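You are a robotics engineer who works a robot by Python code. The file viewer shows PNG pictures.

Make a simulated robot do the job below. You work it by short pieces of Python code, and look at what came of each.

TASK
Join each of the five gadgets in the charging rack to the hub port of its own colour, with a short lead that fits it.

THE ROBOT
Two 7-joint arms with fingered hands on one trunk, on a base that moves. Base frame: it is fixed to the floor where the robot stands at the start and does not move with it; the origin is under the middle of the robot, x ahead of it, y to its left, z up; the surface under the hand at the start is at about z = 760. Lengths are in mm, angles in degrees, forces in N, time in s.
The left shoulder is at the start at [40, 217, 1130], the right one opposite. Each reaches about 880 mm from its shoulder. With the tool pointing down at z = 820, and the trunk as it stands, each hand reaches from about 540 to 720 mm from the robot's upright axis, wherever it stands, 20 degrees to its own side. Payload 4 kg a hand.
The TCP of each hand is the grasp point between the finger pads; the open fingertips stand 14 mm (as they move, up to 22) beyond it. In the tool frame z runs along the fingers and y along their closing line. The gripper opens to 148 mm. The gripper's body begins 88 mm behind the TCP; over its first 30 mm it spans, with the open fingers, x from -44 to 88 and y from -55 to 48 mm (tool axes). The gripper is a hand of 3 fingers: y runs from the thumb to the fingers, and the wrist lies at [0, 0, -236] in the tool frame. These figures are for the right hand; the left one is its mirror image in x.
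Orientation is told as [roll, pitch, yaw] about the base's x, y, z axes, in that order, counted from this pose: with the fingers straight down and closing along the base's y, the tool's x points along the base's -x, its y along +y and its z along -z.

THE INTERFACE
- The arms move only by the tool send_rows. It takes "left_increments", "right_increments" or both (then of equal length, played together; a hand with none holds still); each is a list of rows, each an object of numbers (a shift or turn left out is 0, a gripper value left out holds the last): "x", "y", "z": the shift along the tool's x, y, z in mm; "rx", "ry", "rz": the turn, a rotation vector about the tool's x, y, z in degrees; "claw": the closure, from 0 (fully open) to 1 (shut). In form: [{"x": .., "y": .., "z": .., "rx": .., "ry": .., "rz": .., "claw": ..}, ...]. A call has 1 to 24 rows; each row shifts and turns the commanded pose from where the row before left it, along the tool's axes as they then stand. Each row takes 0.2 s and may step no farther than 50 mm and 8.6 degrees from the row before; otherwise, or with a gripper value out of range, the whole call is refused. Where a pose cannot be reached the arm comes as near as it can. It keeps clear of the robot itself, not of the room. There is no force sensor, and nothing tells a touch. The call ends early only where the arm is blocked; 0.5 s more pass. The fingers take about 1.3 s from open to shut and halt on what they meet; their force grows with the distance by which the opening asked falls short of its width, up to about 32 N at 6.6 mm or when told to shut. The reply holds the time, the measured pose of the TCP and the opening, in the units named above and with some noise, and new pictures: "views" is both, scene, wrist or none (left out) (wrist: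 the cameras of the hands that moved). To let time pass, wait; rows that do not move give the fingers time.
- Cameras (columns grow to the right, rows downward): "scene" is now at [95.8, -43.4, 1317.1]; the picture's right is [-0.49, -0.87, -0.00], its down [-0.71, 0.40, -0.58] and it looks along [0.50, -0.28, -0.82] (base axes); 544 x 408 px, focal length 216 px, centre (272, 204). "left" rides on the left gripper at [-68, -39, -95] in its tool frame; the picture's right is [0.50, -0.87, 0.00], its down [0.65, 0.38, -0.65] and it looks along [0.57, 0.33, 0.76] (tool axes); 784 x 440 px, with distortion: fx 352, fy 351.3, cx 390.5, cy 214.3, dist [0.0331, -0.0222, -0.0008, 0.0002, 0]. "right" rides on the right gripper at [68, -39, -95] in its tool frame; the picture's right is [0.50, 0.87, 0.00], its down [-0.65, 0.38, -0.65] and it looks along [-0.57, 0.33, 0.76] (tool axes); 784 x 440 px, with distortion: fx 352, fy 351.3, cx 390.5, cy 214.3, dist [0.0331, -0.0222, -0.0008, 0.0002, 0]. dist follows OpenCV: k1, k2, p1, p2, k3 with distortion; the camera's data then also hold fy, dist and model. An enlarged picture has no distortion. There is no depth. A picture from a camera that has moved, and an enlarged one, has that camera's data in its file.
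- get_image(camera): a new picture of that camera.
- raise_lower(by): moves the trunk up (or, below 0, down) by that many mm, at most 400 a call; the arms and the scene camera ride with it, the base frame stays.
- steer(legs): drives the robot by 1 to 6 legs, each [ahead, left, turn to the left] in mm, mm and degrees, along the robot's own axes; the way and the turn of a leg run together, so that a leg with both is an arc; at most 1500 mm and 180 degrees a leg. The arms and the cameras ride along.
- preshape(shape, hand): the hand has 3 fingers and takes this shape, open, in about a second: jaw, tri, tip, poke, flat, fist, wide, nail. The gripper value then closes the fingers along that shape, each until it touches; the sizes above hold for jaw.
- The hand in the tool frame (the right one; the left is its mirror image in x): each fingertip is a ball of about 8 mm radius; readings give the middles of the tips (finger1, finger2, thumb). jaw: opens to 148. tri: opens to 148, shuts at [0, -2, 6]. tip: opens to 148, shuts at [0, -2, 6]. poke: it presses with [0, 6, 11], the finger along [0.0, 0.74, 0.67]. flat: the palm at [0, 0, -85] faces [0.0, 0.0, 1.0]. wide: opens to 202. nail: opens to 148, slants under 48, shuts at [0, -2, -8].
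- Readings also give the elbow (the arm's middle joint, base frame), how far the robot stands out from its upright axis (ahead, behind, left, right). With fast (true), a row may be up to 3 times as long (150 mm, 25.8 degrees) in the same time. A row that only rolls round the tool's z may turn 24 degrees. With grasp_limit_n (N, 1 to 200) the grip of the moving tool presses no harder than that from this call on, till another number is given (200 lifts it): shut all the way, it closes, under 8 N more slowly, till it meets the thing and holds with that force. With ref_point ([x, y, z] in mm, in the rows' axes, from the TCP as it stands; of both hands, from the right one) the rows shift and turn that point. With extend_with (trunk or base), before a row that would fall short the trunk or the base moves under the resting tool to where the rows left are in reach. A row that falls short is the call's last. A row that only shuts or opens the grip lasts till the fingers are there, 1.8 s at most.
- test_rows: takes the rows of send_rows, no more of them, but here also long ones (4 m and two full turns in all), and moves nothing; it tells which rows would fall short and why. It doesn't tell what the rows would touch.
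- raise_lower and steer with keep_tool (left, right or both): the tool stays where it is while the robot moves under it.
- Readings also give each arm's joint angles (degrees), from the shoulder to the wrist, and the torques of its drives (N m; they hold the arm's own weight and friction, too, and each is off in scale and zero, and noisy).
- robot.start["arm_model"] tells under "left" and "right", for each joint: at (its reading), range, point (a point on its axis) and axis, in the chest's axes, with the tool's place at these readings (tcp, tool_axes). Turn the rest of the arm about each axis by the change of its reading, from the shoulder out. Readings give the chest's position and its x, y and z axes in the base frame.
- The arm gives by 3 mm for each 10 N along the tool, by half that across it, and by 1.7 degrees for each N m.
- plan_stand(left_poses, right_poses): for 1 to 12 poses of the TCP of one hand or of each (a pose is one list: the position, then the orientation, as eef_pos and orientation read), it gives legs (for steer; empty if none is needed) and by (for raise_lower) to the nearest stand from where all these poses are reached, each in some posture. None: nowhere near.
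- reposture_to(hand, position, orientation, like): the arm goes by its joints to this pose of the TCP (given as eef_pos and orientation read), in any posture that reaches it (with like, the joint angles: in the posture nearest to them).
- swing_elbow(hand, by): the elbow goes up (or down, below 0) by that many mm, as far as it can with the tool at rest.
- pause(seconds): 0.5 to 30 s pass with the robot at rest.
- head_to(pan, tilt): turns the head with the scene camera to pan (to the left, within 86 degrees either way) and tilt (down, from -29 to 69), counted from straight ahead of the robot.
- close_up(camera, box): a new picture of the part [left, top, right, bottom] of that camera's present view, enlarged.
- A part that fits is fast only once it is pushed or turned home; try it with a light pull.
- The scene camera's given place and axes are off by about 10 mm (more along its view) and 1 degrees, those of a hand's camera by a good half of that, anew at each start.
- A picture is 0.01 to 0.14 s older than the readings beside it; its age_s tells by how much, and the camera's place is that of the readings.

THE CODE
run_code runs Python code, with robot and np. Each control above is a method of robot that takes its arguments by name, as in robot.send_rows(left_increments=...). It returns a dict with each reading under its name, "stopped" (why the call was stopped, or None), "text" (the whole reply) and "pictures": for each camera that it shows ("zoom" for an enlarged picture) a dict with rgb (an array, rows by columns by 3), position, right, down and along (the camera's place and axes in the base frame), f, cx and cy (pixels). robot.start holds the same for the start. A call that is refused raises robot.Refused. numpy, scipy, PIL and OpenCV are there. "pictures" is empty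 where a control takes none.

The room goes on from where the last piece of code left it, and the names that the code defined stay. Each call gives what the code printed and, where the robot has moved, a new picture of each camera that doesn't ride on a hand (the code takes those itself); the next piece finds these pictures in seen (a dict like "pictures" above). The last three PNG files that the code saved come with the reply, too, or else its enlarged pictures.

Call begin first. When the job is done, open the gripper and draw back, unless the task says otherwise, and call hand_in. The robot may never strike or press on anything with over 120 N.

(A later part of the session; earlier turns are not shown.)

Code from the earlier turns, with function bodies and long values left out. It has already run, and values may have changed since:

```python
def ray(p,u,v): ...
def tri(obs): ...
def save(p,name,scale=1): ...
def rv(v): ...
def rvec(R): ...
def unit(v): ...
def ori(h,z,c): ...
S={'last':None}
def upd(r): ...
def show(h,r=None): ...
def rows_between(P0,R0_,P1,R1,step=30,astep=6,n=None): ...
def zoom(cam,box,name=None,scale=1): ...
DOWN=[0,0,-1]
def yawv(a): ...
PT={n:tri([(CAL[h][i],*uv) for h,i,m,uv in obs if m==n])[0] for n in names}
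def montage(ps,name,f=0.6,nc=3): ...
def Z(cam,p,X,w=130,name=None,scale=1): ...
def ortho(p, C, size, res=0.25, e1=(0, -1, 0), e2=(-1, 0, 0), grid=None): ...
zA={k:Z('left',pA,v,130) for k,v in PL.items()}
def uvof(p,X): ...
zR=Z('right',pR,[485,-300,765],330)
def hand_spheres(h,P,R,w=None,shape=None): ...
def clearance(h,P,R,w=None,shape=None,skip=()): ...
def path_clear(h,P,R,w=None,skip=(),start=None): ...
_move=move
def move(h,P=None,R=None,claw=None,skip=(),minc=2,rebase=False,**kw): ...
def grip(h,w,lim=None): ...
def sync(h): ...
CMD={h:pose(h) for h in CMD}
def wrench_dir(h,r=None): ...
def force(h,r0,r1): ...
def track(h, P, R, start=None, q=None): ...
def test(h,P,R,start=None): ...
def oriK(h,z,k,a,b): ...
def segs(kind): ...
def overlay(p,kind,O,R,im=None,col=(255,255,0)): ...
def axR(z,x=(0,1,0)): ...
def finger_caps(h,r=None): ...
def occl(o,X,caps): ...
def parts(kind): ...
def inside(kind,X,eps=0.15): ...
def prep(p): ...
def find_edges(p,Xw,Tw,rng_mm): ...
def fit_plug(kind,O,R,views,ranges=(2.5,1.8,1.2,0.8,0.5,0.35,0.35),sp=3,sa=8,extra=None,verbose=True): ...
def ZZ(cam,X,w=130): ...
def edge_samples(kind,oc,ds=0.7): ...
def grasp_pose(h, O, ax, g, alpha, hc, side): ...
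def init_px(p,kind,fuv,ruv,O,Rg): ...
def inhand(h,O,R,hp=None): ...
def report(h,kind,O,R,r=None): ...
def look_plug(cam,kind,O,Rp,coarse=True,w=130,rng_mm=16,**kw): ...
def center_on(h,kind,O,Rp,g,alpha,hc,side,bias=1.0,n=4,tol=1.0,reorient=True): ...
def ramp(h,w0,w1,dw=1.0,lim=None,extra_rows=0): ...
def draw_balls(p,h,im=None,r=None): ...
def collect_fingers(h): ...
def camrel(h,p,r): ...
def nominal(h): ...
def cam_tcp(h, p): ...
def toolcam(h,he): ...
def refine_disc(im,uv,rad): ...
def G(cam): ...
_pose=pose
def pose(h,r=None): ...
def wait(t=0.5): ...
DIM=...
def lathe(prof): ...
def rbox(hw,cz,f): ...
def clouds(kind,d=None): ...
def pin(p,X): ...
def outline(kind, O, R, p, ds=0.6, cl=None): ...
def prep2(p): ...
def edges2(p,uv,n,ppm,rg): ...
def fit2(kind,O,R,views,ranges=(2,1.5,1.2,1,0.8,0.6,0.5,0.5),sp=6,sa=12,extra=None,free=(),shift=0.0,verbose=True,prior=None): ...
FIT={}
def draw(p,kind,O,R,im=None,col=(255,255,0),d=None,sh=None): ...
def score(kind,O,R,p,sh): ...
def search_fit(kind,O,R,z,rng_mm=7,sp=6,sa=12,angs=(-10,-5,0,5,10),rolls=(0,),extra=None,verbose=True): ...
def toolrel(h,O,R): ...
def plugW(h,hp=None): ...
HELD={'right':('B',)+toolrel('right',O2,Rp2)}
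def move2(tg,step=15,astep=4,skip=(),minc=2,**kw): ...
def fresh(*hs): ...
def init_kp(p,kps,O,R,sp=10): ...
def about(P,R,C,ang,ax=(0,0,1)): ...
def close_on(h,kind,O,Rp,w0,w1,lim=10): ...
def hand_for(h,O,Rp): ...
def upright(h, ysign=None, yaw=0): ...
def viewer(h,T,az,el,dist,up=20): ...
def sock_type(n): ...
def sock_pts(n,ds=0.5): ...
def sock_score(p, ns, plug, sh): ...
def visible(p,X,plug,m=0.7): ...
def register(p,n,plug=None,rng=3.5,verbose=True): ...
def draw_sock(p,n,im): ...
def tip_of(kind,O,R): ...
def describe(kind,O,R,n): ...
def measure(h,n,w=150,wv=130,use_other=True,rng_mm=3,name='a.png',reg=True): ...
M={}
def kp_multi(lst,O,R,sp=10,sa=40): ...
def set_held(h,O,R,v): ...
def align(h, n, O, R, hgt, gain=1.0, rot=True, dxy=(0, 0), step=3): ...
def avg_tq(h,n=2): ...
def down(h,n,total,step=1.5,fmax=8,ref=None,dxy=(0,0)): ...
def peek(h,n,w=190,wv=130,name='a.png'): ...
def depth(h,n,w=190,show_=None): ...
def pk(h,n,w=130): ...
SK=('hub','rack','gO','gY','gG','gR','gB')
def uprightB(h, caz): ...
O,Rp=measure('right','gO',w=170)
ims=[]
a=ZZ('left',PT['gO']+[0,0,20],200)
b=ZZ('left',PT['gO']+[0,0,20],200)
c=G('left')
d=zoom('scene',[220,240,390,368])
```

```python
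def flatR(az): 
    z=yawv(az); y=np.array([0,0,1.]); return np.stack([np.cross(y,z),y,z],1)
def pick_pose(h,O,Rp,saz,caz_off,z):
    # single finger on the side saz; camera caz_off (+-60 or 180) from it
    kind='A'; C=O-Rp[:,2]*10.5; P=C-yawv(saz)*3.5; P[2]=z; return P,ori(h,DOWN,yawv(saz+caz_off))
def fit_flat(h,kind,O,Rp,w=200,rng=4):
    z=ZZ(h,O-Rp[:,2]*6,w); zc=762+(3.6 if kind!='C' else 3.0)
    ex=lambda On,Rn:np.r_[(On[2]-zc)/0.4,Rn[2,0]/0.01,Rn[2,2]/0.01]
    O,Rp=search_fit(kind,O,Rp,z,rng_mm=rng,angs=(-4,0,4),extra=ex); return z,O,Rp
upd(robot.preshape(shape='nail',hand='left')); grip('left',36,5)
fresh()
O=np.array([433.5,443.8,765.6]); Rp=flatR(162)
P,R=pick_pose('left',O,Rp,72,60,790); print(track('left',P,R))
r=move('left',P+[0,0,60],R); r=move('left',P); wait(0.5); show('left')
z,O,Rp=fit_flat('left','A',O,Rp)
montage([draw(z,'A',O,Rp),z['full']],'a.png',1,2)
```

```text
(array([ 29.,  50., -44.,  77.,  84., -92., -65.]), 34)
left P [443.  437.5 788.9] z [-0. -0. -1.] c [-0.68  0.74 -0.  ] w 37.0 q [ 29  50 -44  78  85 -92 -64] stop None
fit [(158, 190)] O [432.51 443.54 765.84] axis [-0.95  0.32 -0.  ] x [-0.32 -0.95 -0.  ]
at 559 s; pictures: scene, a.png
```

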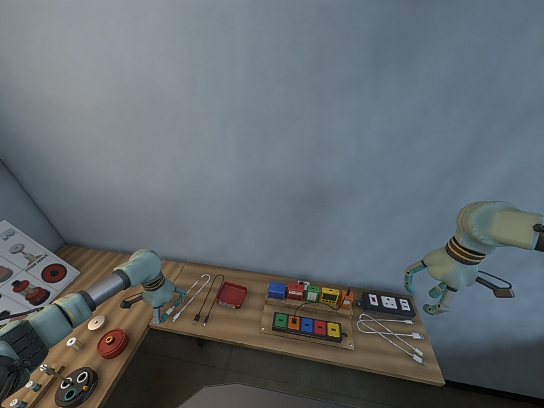

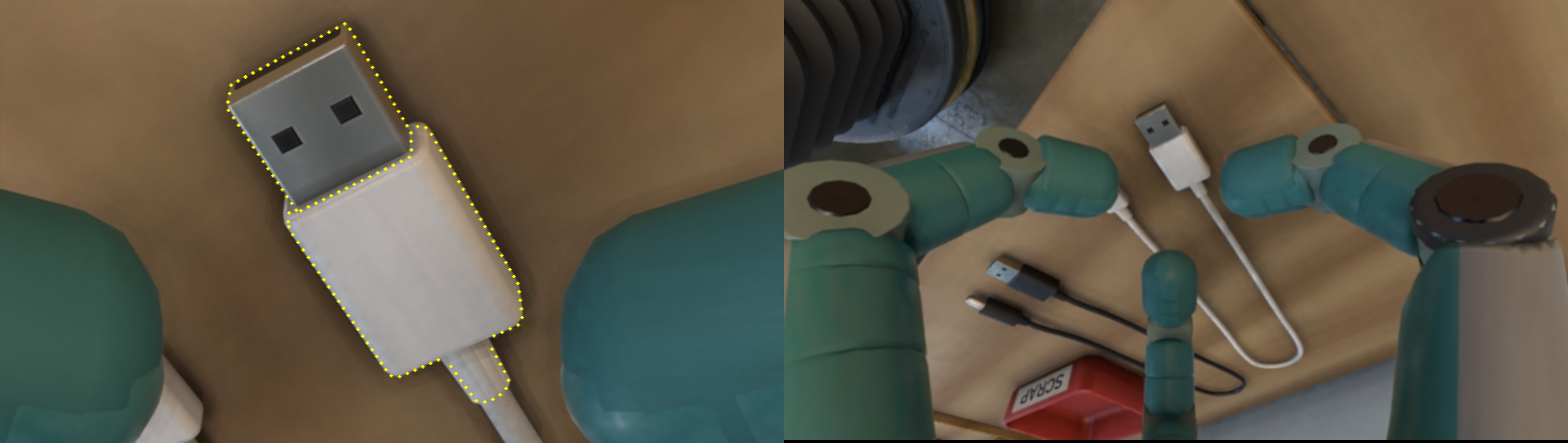

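```python
def touch_down(h,P,R,skip=('shelf','bench')):
    G(h); e=pose(h)[0]-CMD[h][0]; P=np.array(P,float)-[e[0],e[1],0]
    move(h,[P[0],P[1],768],R,skip=skip,step=8); move(h,[P[0],P[1],765],skip=skip); ref=avg_tq(h,2)
    for z in np.arange(762,753,-1.0):
        move(h,[P[0],P[1],z],skip=skip); F=force(h,ref,avg_tq(h,1))
        if F[2]>3.5: break
    print('contact at',z,F.round(1),pose(h)[0].round(1))
    move(h,CMD[h][0]+[0,0,1],skip=skip)
def pinch_lift(h,dz=30):
    r=grip(h,0,5); r=wait(0.6); print(r[h+'_gripper_width'],r[h+'_fingertips'])
    r=move(h,CMD[h][0]+[0,0,dz],skip=('shelf','bench'),step=8); print(r[h+'_gripper_width'],r[h+'_fingertips'])
    p=G(h); return [p,zoom(h,[290,110,490,280])]
P,R=pick_pose('left',O,Rp,71.5,60,790)
touch_down('left',P,R)
montage(pinch_lift('left'),'a.png',1,2)
```

```text
contact at 758.0 [-2.2 -0.1  7.2] [444.4 438.8 760.1]
20.5 [[-13.1, 7.7, -8.7], [13.8, 7.2, -9.9], [-0.1, -19.1, -8.7]]
19.1 [[-12.9, 8.3, -8.3], [13.8, 7.2, -9.9], [-0.1, -19.1, -8.7]]
at 570 s; pictures: scene, a.png
```

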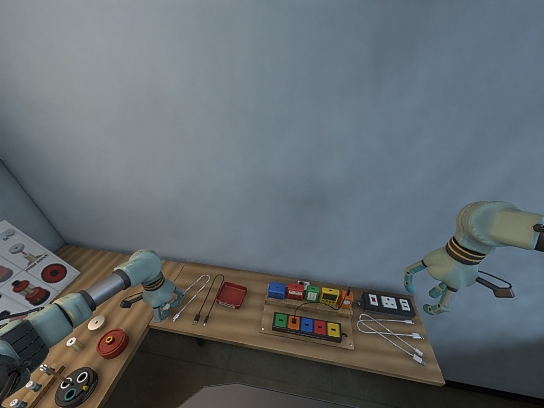

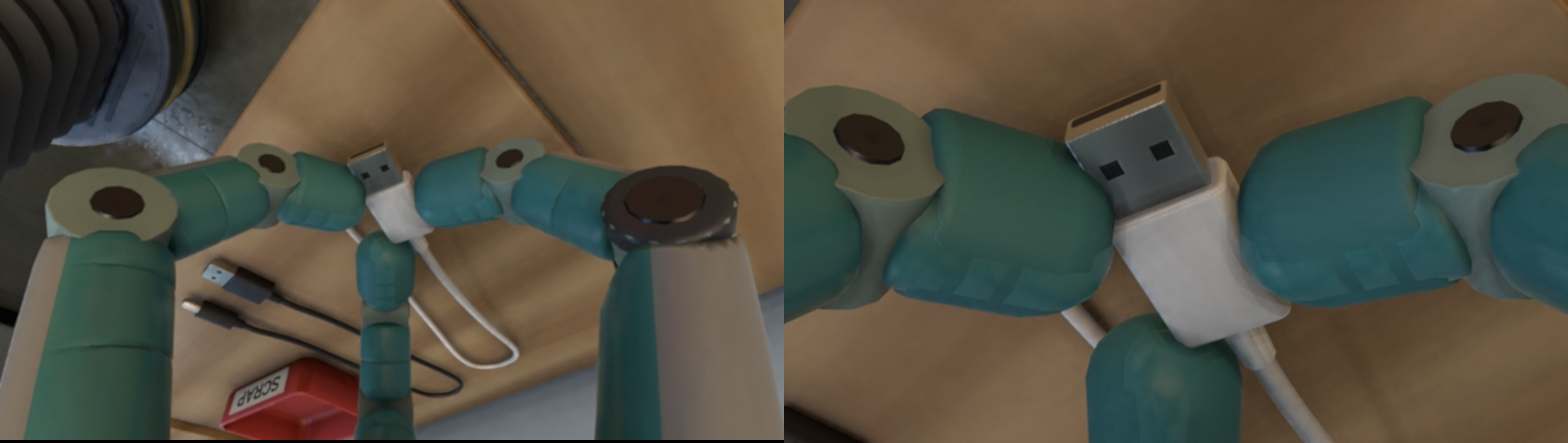

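```python
r=move('left',[470,430,1000],step=14); r=move('left',[450,380,1250],step=14); show('left')
Rh=oriK('left',[0.3,-0.95,0],DOWN,-0.866,0.5)
print(track('left',[440,120,1310],Rh))
r=move('left',[440,120,1310],Rh,step=12,astep=3); show('left')
RB=grasp_pose('right',[0,0,0],DOWN,yawv(77),28,12,-1)[1]
grip('right',85,200)
r=move('right',[440,-20,990],RB,rebase=True); wait(1); pa=G('right')
r=move('right',[445,35,955]); wait(0.5); pb=G('right')
montage([pa,pb],'a.png',1,2)
```

```text
left P [ 448.8  381.8 1250.6] z [-0.   -0.01 -1.  ] c [-0.66  0.75 -0.  ] w 19.2 q [ 115   61  -92   98  157 -137  -18] stop None
(array([ 125.,   58., -110.,   91.,  161., -123.,  -20.]), 'fail at 0.12')
left P [ 447.2  353.9 1255.7] z [-0.12 -0.15 -0.98] c [-0.79  0.62  0.  ] w 19.2 q [ 129   56 -116   91  164 -122  -24] stop None
at 588 s; pictures: scene, a.png
```

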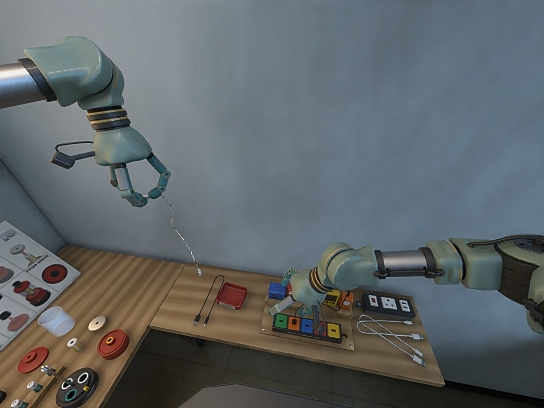

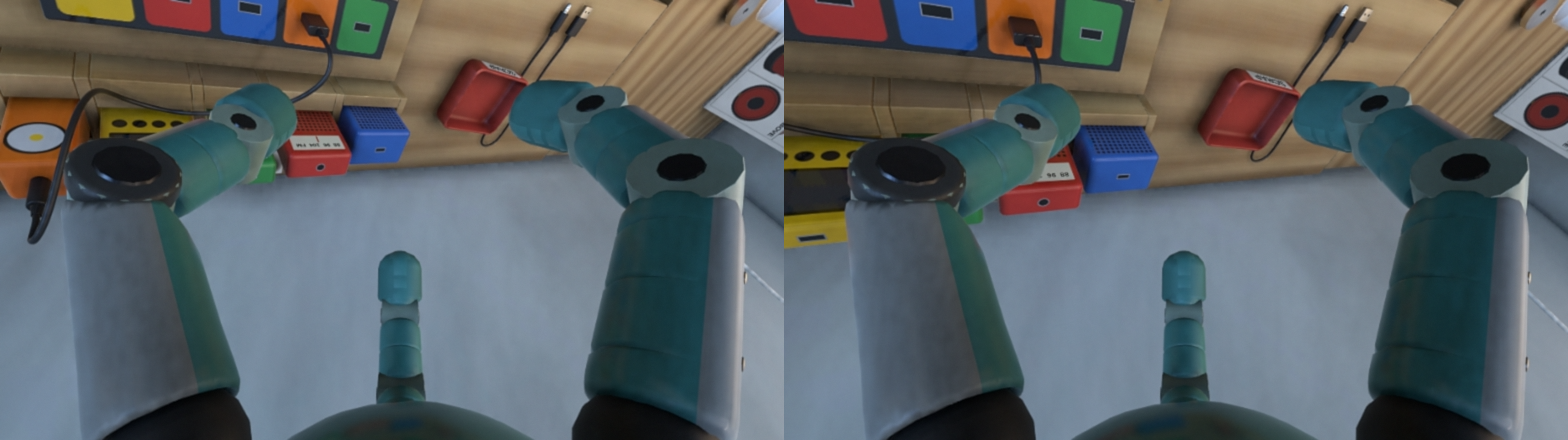

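```python
_move1=_move
def _move(h,P=None,R=None,claw=None,**kw):
    r=_move1(h,P,R,claw,**kw)
    p_,R_=_pose(h,r); dp=np.linalg.norm(p_-CMD[h][0]); da=np.linalg.norm(rvec(R_@CMD[h][1].T))
    if not r['stopped'] and (dp>16 or da>4):
        CMD[h]=(p_,R_); raise RuntimeError('fell short %.0f mm %.0f deg: '%(dp,da)+r['text'][:300])
    return r
def test_path(h,wps):
    P0,R0_=CMD[h]; rows=[]
    for P,R in wps:
        rows+=rows_between(P0,R0_,np.array(P,float),R,80,15); P0,R0_=np.array(P,float),R
    return robot.test_rows(**{h+'_increments':rows[:24]})['text'].split('\n')[0]
fresh('left')
W1=([440,300,1230],ori('left',[0,-0.1,-1],yawv(160)))
W2=([440,200,1250],ori('left',[0.25,-0.45,-0.86],yawv(200)))
print(test_path('left',[W1,W2,([440,120,1310],Rh)]))
q=None; st_=CMD['left']
for w in [W1,W2,([440,120,1310],Rh)]:
    q,m=track('left',w[0],w[1],st_,q); print(q,m); st_=(np.array(w[0],float),w[1])
```

```text
every row is in reach
[ 131.   54. -120.  106.  149. -102.   -2.] 8
[ 134.   58. -119.  121.  134.  -67.   35.] 15
[ 73.  70. -70. 127. 161. -21.  28.] 3
at 588 s; pictures: scene
```

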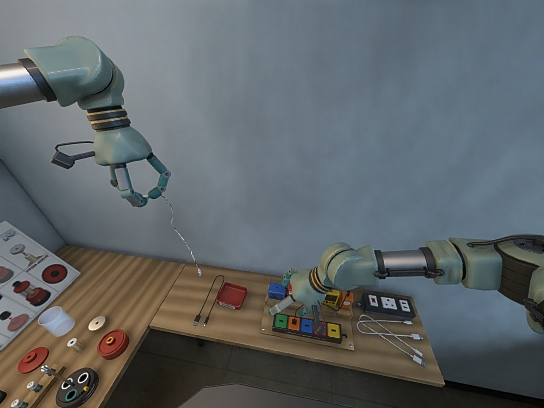

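```python
r=move('right',[440,-30,980])
for w in [W1,W2,([440,120,1310],Rh)]:
    r=move('left',w[0],w[1],step=12,astep=3); show('left')
fresh('left'); r=move('left',[440,120,1310],Rh); wait(1); pa=G('right')
r=move('right',[445,25,945]); wait(0.5); pb=G('right')
montage([pa,pb],'a.png',1,2)
```

```text
left P [ 441.3  300.9 1229. ] z [ 0.   -0.09 -1.  ] c [-0.94  0.34 -0.03] w 18.3 q [ 131   55 -119  107  149 -103   -2] stop None
left P [ 441.1  200.7 1248.8] z [ 0.25 -0.45 -0.86] c [-0.92 -0.38 -0.08] w 16.5 q [ 133   60 -118  121  134  -68   35] stop None
left P [ 439.7  120.2 1308.8] z [ 0.3  -0.95 -0.  ] c [-0.48 -0.15  0.87] w 16.4 q [ 75  70 -72 127 165 -21  25] stop None
at 605 s; pictures: scene, a.png
```

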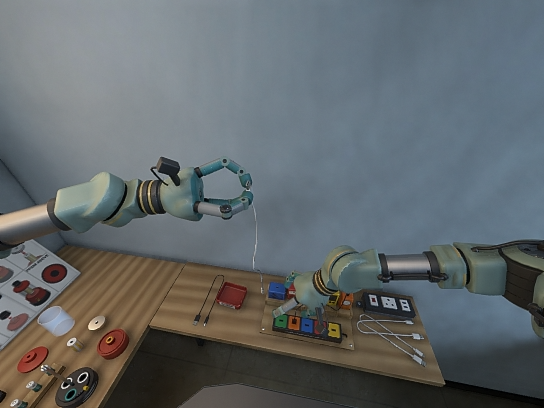

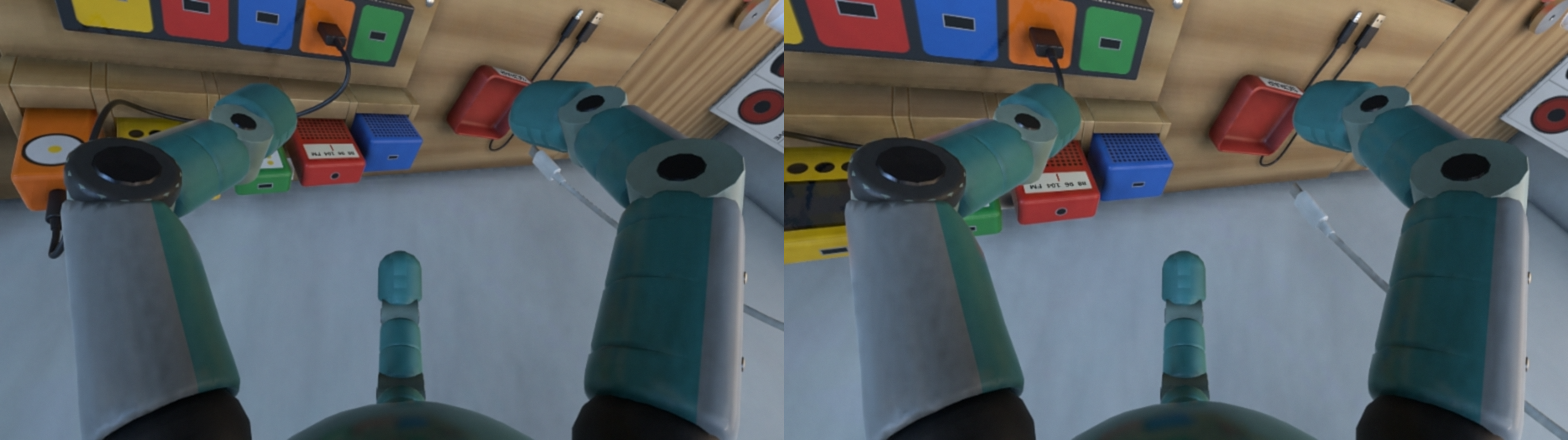

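```python
X,e=tri([(pa,546,166),(pb,526,208)]); print(X,e)
r=move('right',X+[-10,-55,28]); wait(0.7)
z1=ZZ('right',X,130); save(z1,'a.png',1.6); print(S['last']['left_gripper_width'])
```

```text
[473.42 122.21 944.12] [0.19, 0.19]
16.4
at 607 s; pictures: scene, a.png
```

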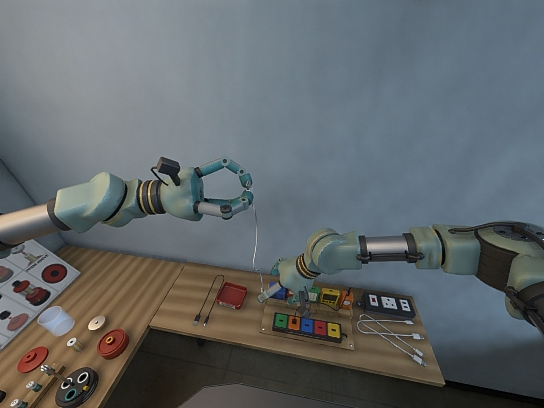

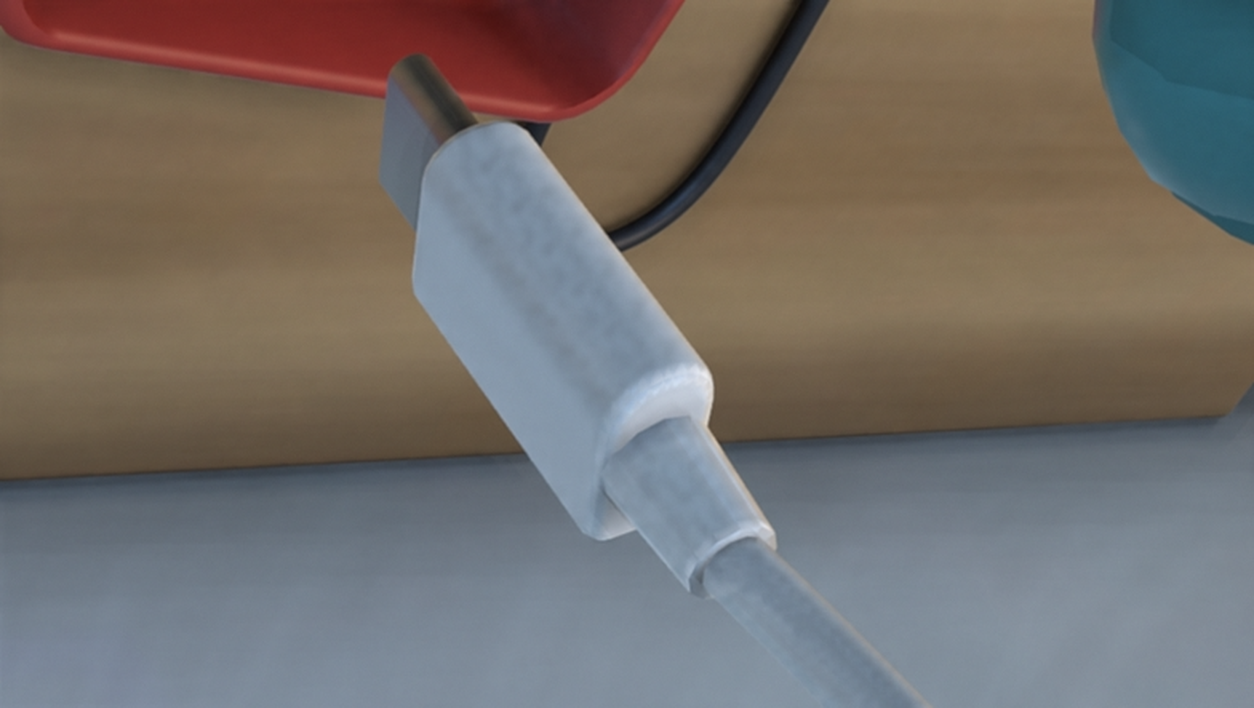

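```python
_clouds=clouds
def rrect(w,t,rc,z): return np.array([[sx*(w/2-rc+rc*np.cos(a)),sy*(t/2-rc+rc*np.sin(a)),z] for sx in(-1,1) for sy in(-1,1) for a in np.radians([0,22.5,45,67.5,90])])
def clouds(kind,d=None):
    d=d or DIM[kind]; c=_clouds(kind,d)
    if kind=='C':
        f=d['f'];L=d['L']; c[0]=np.vstack([rrect(d['W']-2*i,d['T']-2*i,d['rc']-i,z) for i,z in [(f,0),(0.3*f,-0.3*f),(0,-f),(0,-L+f),(0.3*f,-L+0.3*f),(f,-L)]])
    return c
DIM['C'].update(rc=2.0,f=0.6)
o,r_=fit2('C',[456.8+0,-388.3,765],flatR(237),[zR],ranges=(3,2,1.5,1,0.8,0.6)) if False else (None,None)
ex=lambda On,Rn:np.r_[(On[2]-765)/0.1,Rn[2,0]/0.005,Rn[2,2]/0.005]
for O_,az in [([421.8+1,413.3,765],162)]:
    o,r_=fit2('C',O_,flatR(az),[zA['l1']],extra=ex); o,r_=fit2('C',o,r_,[zA['l1']],ranges=(0.7,0.5,0.5),extra=ex,free=('W','L','w','l','r0','r1','lr')); i0=draw(zA['l1'],'C',o,r_,d=FIT['d'])
DIM['C'].update({k:FIT['d'][k] for k in ('W','L','w','l','r0','r1','lr')})
s_=1/1.6
O,Rp=init_kp(z1,[((4.1,0,6.7),(414*s_,58*s_)),((-4.1,-1.0,6.7),(381*s_,180*s_)),((5.5,0,0),(483*s_,124*s_)),((5.5,0,-19),(668*s_,372*s_)),((-5,-2.6,-19),(597*s_,538*s_)),((0,0,-26),(733*s_,570*s_))],X+[0,0,-9],axR(DOWN),sp=3)
O,Rp=fit2('C',O,Rp,[z1],ranges=(1.2,1,0.8,0.6,0.5)); O,Rp=fit2('C',O,Rp,[z1],ranges=(0.6,0.5,0.5),free=('T','t','rc','f','r0','r1','lr'))
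print(O-Rp[:,2]*9.5,X)
montage([i0,draw(z1,'C',O,Rp,d=FIT['d'])],'a.png',1,2)
```

```text
fit [(95, 158)] O [423.05 412.93 764.98] axis [-0.94  0.33  0.  ] x [-0.33 -0.94 -0.  ]
fit [(138, 157)] O [423.   412.83 765.  ] axis [-0.95  0.32  0.  ] x [-0.32 -0.95 -0.  ] {'W': np.float64(10.74), 'L': np.float64(18.73), 'w': np.float64(7.8), 'l': np.float64(6.67), 'r0': np.float64(5.51), 'r1': np.float64(4.48), 'lr': np.float64(7.13)}
kp cost 9.9
fit [(95, 128)] O [466.93 110.33 939.66] axis [ 0.01  0.01 -1.  ] x [-0.94 -0.35 -0.02]
fit [(109, 126)] O [464.83 107.72 942.11] axis [ 0.03  0.04 -1.  ] x [-0.94 -0.34 -0.04] {'T': np.float64(5.91), 't': np.float64(2.41), 'rc': np.float64(2.33), 'f': np.float64(0.82), 'r0': np.float64(5.64), 'r1': np.float64(4.49), 'lr': np.float64(7.11)}
[464.55 107.35 951.6 ] [473.42 122.21 944.12]
at 607 s; pictures: a.png
```

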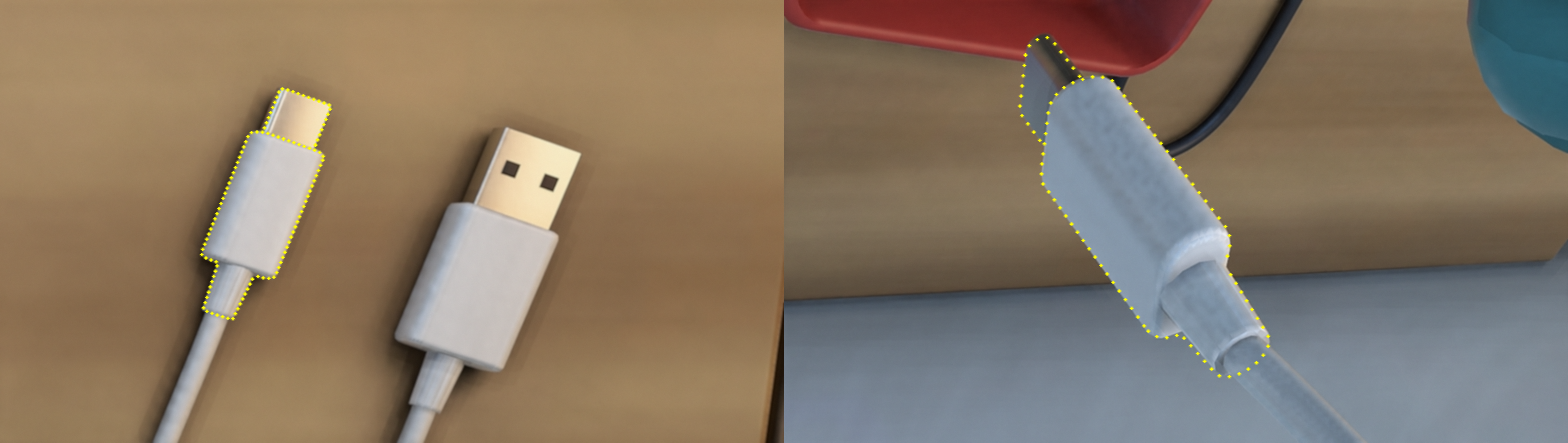

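```python
d_=dict(FIT['d']); P0,R0_=CMD['right']
P,R=about(P0,R0_,O,50); r=move('right',P+[0,-10,0],R,step=10,astep=4); wait(0.7)
z2=ZZ('right',O-Rp[:,2]*8,160)
DIM['C'].update(d_)
montage([draw(z2,'C',O,Rp),z2['full']],'a.png',1,2)
```

```text
at 611 s; pictures: scene, a.png
```

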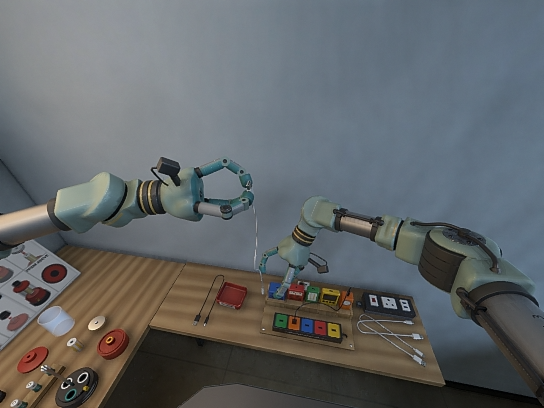

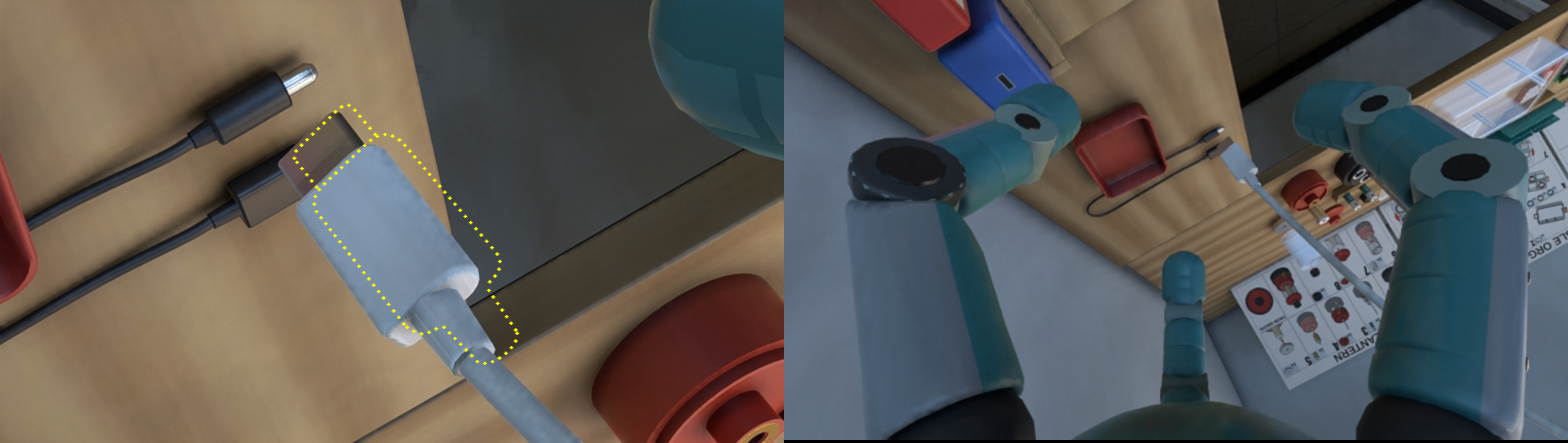

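```python
O2,R2=search_fit('C',O,Rp,z2,rng_mm=4)
O,Rp=fit2('C',O2,R2,[z1,z2],ranges=(2,1.5,1,0.8,0.6,0.5),shift=0.8)
O,Rp=fit2('C',O,Rp,[z1,z2],ranges=(0.8,0.6,0.5,0.5),shift=0.8,free=('W','T','L','w','t','l','rc','f','r0','r1','lr'))
dC=dict(FIT['d'])
montage([draw(v,'C',O,Rp,d=dC,sh=s) for v,s in zip([z1,z2],FIT['sh'])],'a.png',1,2)
```

```text
fit [(103, 137)] O [466.81 106.88 942.71] axis [ 0.    0.04 -1.  ] x [-0.94 -0.33 -0.02]
fit [(106, 129), (105, 137)] O [465.83 107.89 941.85] axis [ 0.01  0.02 -1.  ] x [-0.94 -0.33 -0.01] [[-0.37, 0.73], [0.67, -0.47]]
fit [(116, 128), (114, 139)] O [466.15 109.01 940.87] axis [ 0.01  0.01 -1.  ] x [-0.94 -0.35 -0.01] {'W': np.float64(10.92), 'T': np.float64(5.98), 'L': np.float64(18.87), 'w': np.float64(8.42), 't': np.float64(2.2), 'l': np.float64(6.59), 'rc': np.float64(2.31), 'f': np.float64(0.92), 'r0': np.float64(5.63), 'r1': np.float64(4.46), 'lr': np.float64(7.16)} [[-0.05, 0.32], [0.14, -0.25]]
at 611 s; pictures: a.png
```

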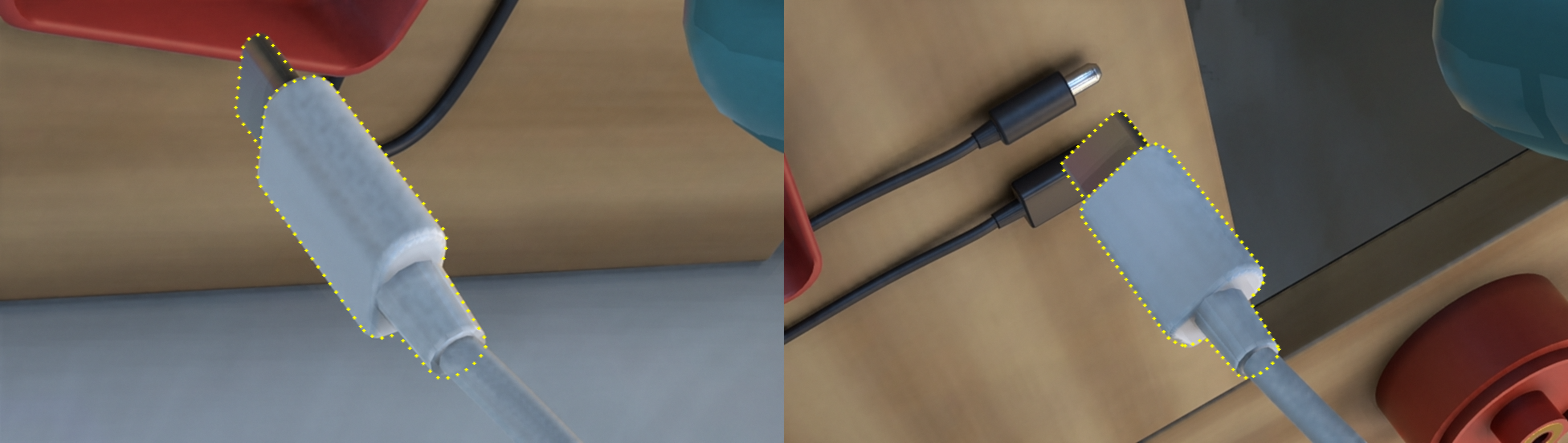

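```python
DIM['C'].update(W=11,T=6,L=19,w=8.3,t=2.35,l=6.65,rc=2.3,f=0.9,r0=5.65,r1=4.45,lr=7.1)
g=yawv(98); P,R=grasp_pose('right',O,Rp[:,2],g,28,12,-1)
r=move('right',P-g*35,R,claw=1-65/148,rebase=True,step=10,astep=4); wait(0.7)
z,O,Rp=look_plug('right','C',O,Rp,w=150,rng_mm=8)
z,O,Rp=center_on('right','C',O,Rp,g,28,12,-1,bias=1.6,tol=1.0)
montage([draw(z,'C',O,Rp),z['full']],'a.png',1,2)
```

```text
fit [(118, 139)] O [466.88 109.5  941.92] axis [ 0.01  0.01 -1.  ] x [-0.94 -0.34 -0.01]
fit [(121, 140)] O [466.87 109.43 942.03] axis [ 0.01  0.01 -1.  ] x [-0.94 -0.34 -0.01]
off [-5.3 36.6 -0. ]
fit [(108, 132)] O [466.62 108.73 941.62] axis [ 0.01  0.01 -1.  ] x [-0.94 -0.34 -0.02]
fit [(109, 127)] O [466.57 108.63 941.79] axis [ 0.02  0.01 -1.  ] x [-0.94 -0.35 -0.02]
off [-0.3 -0.7 -0.3]
tips in plug frame [[29.0, 26.8, -21.9], [-39.2, 11.9, -21.4], [6.8, -32.2, 6.5]] mean [ -1.1   2.2 -12.3] | tilt 28.1 o [ 4.1 -6.6 15.8] ax [ 0.23 -0.41  0.88] x [ 0.94  0.32 -0.09]
at 618 s; pictures: scene, a.png
```

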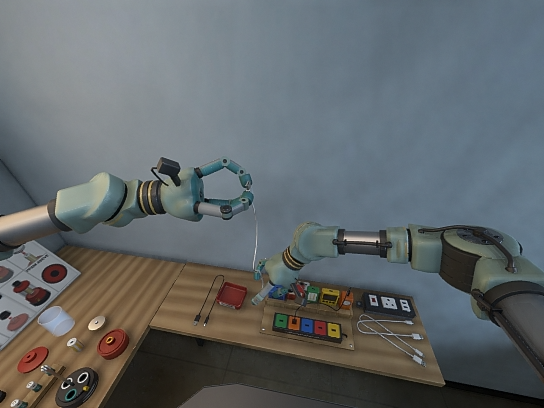

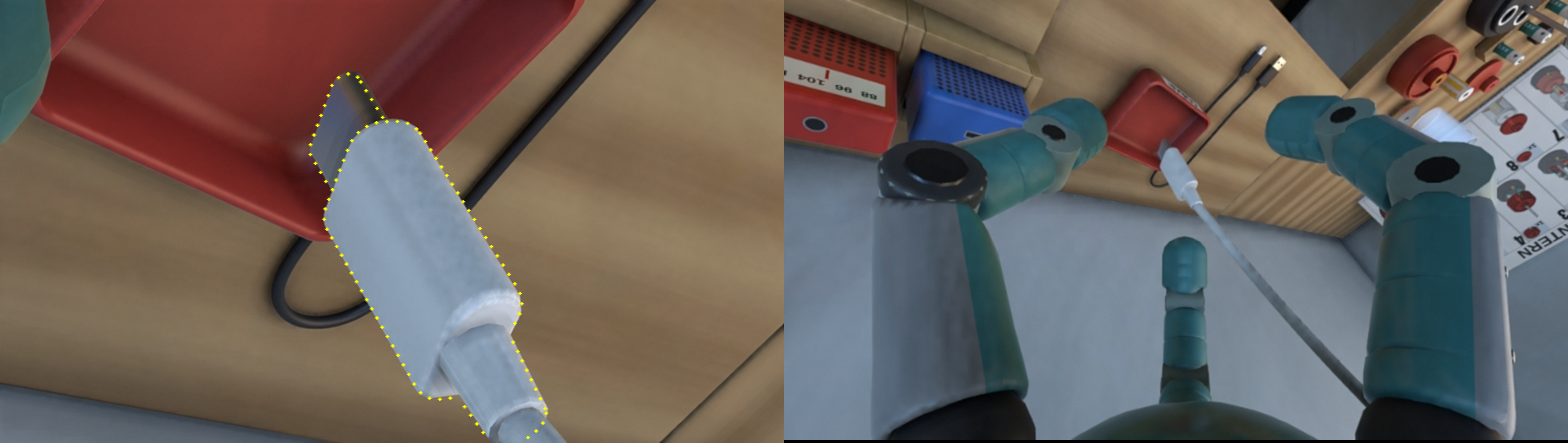

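```python
def close_on(h,kind,O,Rp,w0,w1,lim=10):
    ramp(h,w0,w1,2.0); wait(0.5)
    r=grip(h,0,2); r=wait(0.5); print(r[h+'_gripper_width'],r[h+'_fingertips'])
    z0=ZZ(h,O-Rp[:,2]*9,170)
    r=grip(h,0,lim); r=wait(1.5); print(r[h+'_gripper_width'],r[h+'_fingertips'])
    z=ZZ(h,O-Rp[:,2]*9,170); P,Rh=pose(h); C=O-Rp[:,2]*12
    w=rvec(axR(Rh[:,2],Rp[:,0])@Rp.T); Rg=rv(w*0.55)@Rp; Og=C+Rg[:,2]*13
    O2,R2=search_fit(kind,Og,Rg,z,rng_mm=3,sp=2,sa=8,angs=(-6,0,6),rolls=(0,) if kind=='B' else (-20,0,20)); report(h,kind,O2,R2)
    HELD[h]=(kind,)+toolrel(h,O2,R2); montage([z0,draw(z,kind,O2,R2)],'a.png',1,2); return z,O2,R2
z,O2,R2=close_on('right','C',O,Rp,65,27,lim=9)
```

```text
2.6 [[8.2, 5.6, 5.0], [-8.8, 4.8, 4.7], [0.5, -7.8, 6.7]]
3.9 [[6.8, 3.6, 4.8], [-7.9, 4.6, 4.0], [-0.9, -7.8, 5.3]]
fit [(31, 43)] O [463.65 114.74 941.74] axis [-0.04  0.38 -0.92] x [-0.81 -0.56 -0.2 ]
tips in plug frame [[1.8, 5.8, -14.7], [-11.5, -0.5, -15.4], [0.5, -7.8, -12.9]] mean [ -3.1  -0.8 -14.3] | tilt 6.2 o [ 3.  -0.7 18.9] ax [ 0.04 -0.1   0.99] x [ 1.    0.03 -0.04]
at 627 s; pictures: scene, a.png
```

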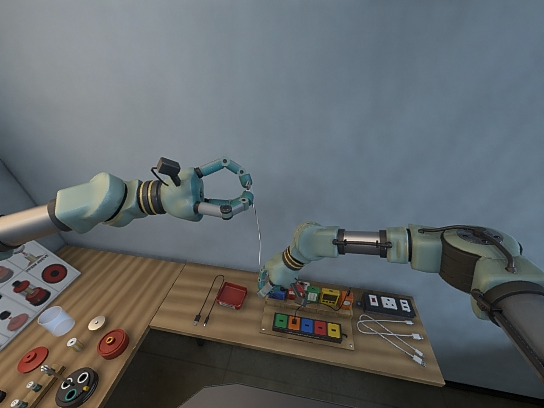

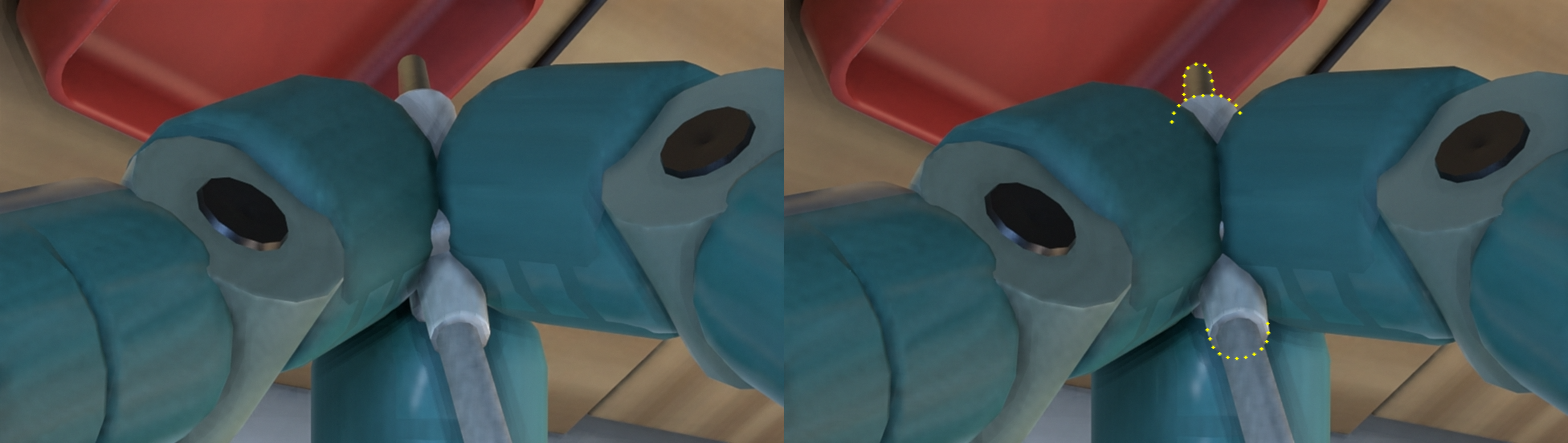

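```python
def swap_and_release():
    fresh()
    Rr=ori('right',[0,0.2,-0.98],yawv(215))
    Rl=oriK('left',[0.3,-0.8,-0.5],[0,-0.5,-0.8],-0.866,0.5)
    r=move2({'left':([440,290,1200],CMD['left'][1]),'right':([450,70,1110],Rr)},step=12); show('left'); show('right')
    r=move2({'left':([450,230,1050],Rl),'right':([450,70,1210],Rr)},step=10); wait(0.5); show('left'); show('right')
    r=ramp('left',17,60,3); wait(1.5)
    b=G('left')
    upd(robot.preshape(shape='jaw',hand='left')); grip('left',90,200)
    RL=ori('left',[0,-0.5,-0.866],[-0.866,0.433,-0.25])
    r=move('left',[440,225,990],RL,rebase=True); wait(0.5); pa=G('left')
    r=move('left',[440,205,925]); wait(0.5); pb=G('left'); show('left')
    montage([b,pa,pb,G('right')],'a.png',1,2); return b,pa,pb
b,pa,pb=swap_and_release()
```

```text
left P [ 441.5  289.1 1200.1] z [ 0.31 -0.95 -0.  ] c [-0.47 -0.15  0.87] w 16.9 q [  9  59   2 102 164 -75  40] stop None
right P [ 448.6   69.5 1109. ] z [ 0.    0.2  -0.98] c [-0.82 -0.56 -0.12] w 4.2 q [ 107    9 -108   99  126  -72   10] stop None
left P [ 453.   228.3 1050.7] z [ 0.31 -0.81 -0.5 ] c [ 0.03 -0.52  0.85] w 16.4 q [ 19  62 -25 111 124 -61  75] stop None
right P [ 448.    69.4 1209.7] z [ 0.    0.2  -0.98] c [-0.82 -0.56 -0.11] w 4.2 q [ 117   10 -103   94  141  -82    8] stop None
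left P [439.5 204.9 924.8] z [ 0.   -0.5  -0.87] c [-0.86  0.43 -0.25] w 91.3 q [  26   38  -26  103  109 -112  -20] stop None
at 652 s; pictures: scene, a.png
```

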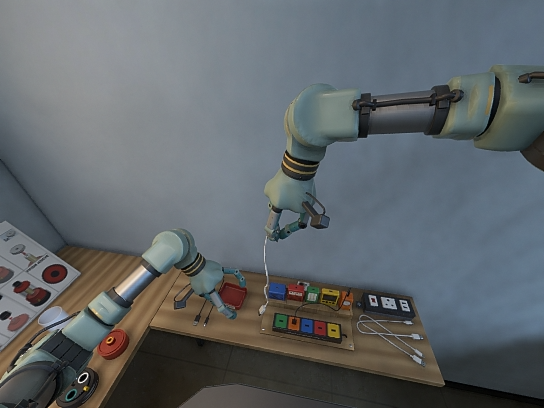

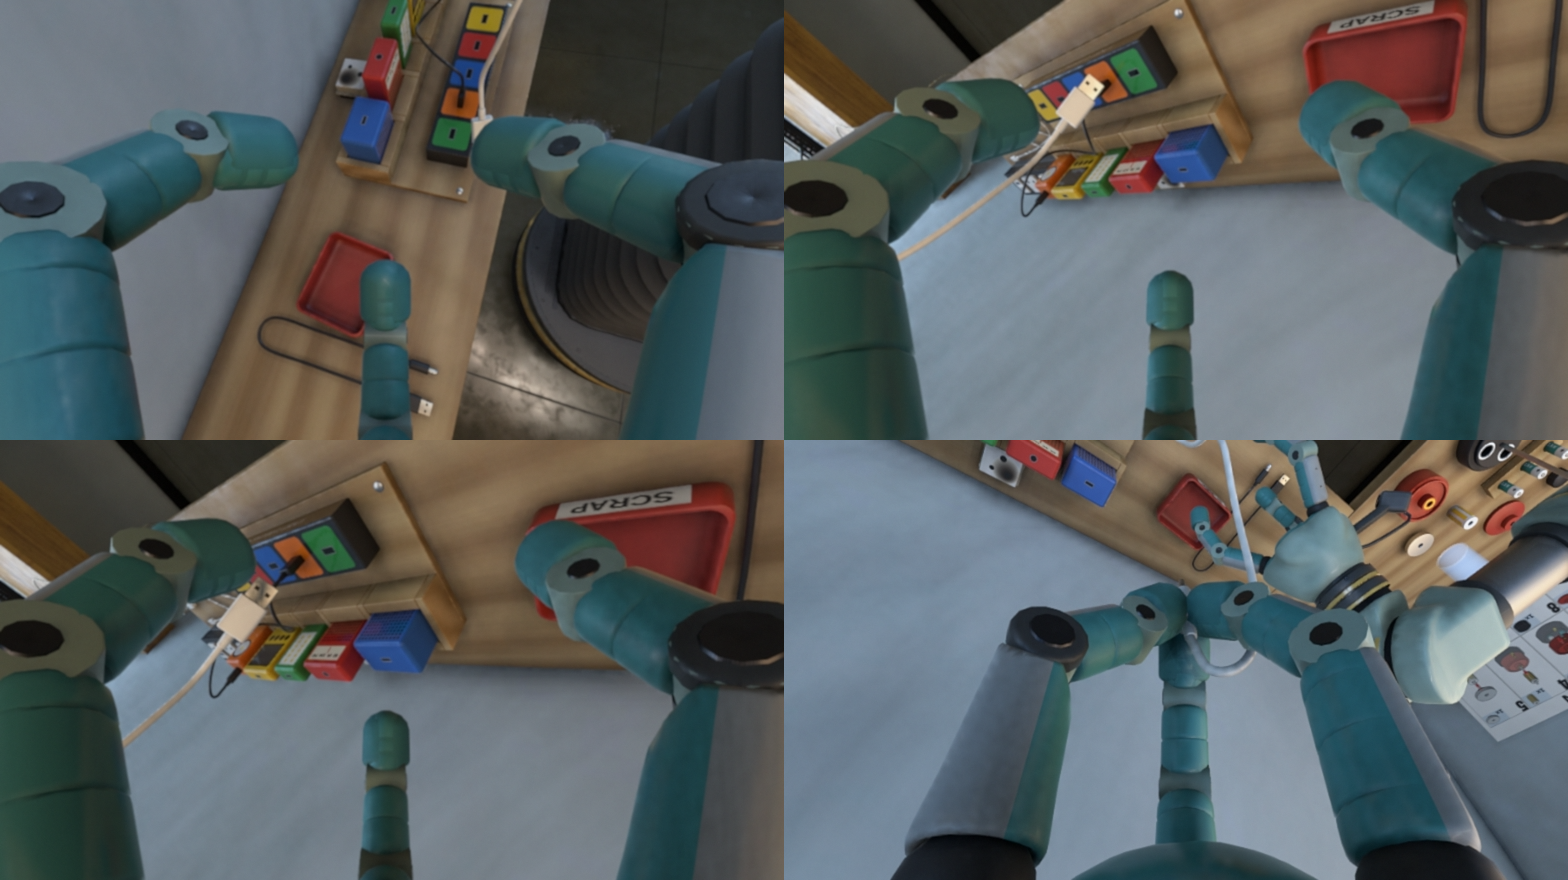

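```python
def auto_fit(kind,z,X,fuv=None,ruv=None,verbose=True,tilts=(-25,0,25),ax0=DOWN):
    # X: rough body centre. fuv, ruv: front and rear centre in z (optional)
    L=DIM[kind]['L']; vd=unit(X-z['position']); res=[]
    ax=unit(ax0)
    if fuv is not None:
        a=ray(z,*fuv)[1]; b=ray(z,*ruv)[1]; n=unit(np.cross(a,b)); ax=unit(ax-n*(ax@n)); X=z['position']+unit(a+b)*np.linalg.norm(X-z['position'])
    side=unit(np.cross(vd,ax))
    for t in tilts:
        a2=rv(side*t)@ax
        for ro in ([0] if kind=='B' else range(0,180,30)):
            R=axR(a2,side)@rv([0,0,ro]); O=X+a2*L/2
            if fuv is None:
                ppm=z['f']/((O-z['position'])@z['along']); g=np.arange(-8*ppm,8*ppm,4); sh=np.stack(np.meshgrid(g,g),-1).reshape(-1,2); best=(-1,)
                for an in (-24,-16,-8,0,8,16,24):
                    Ra=rv(vd*an)@R; Oa=X+Ra[:,2]*L/2; s_=score(kind,Oa,Ra,z,sh); k=s_.argmax()
                    if s_[k]>best[0]: best=(s_[k],Oa+(z['right']*sh[k,0]+z['down']*sh[k,1])/ppm,Ra)
                O,R=best[1:]
            o,r_=fit2(kind,O,R,[z],ranges=(2.5,2,1.5,1.2,1,0.8,0.6,0.5),sp=8,sa=25,verbose=False); res.append((FIT['good'][0][0],o,r_))
    res.sort(key=lambda t:-t[0])
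    if verbose:
        for q,o,r_ in res[:4]: print(q,o.round(1),r_[:,2].round(2),'x az',round(np.degrees(np.arctan2(r_[1,0],r_[0,0]))%180))
    return fit2(kind,res[0][1],res[0][2],[z],ranges=(0.8,0.6,0.5,0.5))
X,e=tri([(pa,294,108),(pb,243,177),(b,483,130)]); print(X,e)
r=move('left',X+[5,60,28]); wait(0.7)
z1=ZZ('left',X+[0,0,-2],170)
O,Rp=auto_fit('A',z1,X)
montage([draw(z1,'A',O,Rp),z1['full']],'a.png',1,2)
```

```text
[428.66 112.58 916.38] [1.74, 0.99, 0.82]
142 [430.9 108.  904.5] [-0.21  0.39 -0.9 ] x az 170
142 [430.7 108.4 904.7] [-0.21  0.39 -0.9 ] x az 169
141 [430.9 108.  904.5] [-0.21  0.38 -0.9 ] x az 170
140 [430.9 108.  904.5] [-0.21  0.38 -0.9 ] x az 170
fit [(141, 206)] O [430.9  107.99 904.46] axis [-0.21  0.39 -0.9 ] x [ 0.94 -0.17 -0.29]
at 653 s; pictures: scene, a.png
```

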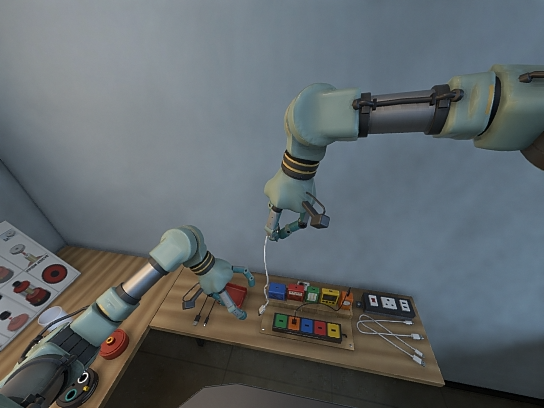

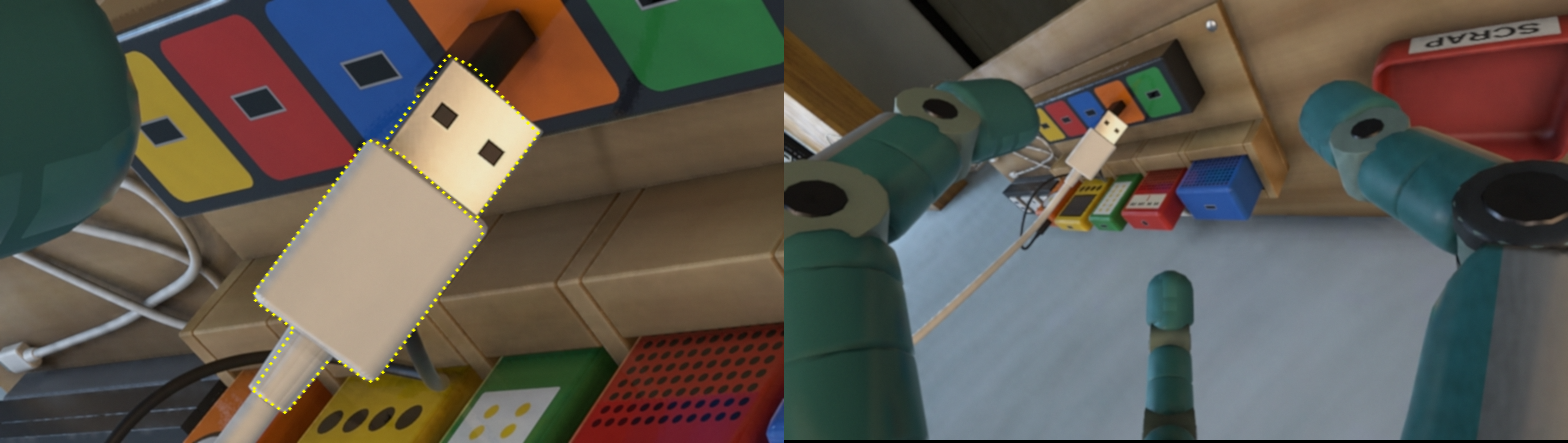

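```python
O,Rp=init_kp(z1,[((3.05,2.25,6.6),(444,115)),((-3.05,2.25,6.6),(491,152)),((6,2.25,12),(455,58)),((-6,2.25,12),(541,131)),((7.2,3.3,-0.3),(371,142)),((-7.2,3.3,-0.3),(486,230)),((7.2,3.3,-20.8),(255,295)),((-7.2,3.3,-20.8),(371,380)),((0,0,-29),(271,400))],X+[0,0,-10],axR(DOWN),sp=5)
print(O,Rp.T)
O,Rp=fit2('A',O,Rp,[z1],ranges=(0.8,0.6,0.5,0.5)); print(Rp.T,FIT['sd'])
save(draw(z1,'A',O,Rp),'a.png',1.3)
```

```text
kp cost 3.0
[431.44 107.46 903.97] [[-0.9  -0.43  0.01]
 [-0.37  0.79  0.49]
 [-0.21  0.44 -0.87]]
fit [(121, 206)] O [430.66 108.8  905.14] axis [-0.14  0.27 -0.95] x [-0.92 -0.39  0.03]
[[-0.92 -0.39  0.03]
 [-0.37  0.88  0.3 ]
 [-0.14  0.27 -0.95]] [0.15 0.33 0.24 0.89 0.16 1.49]
at 653 s; pictures: a.png
```

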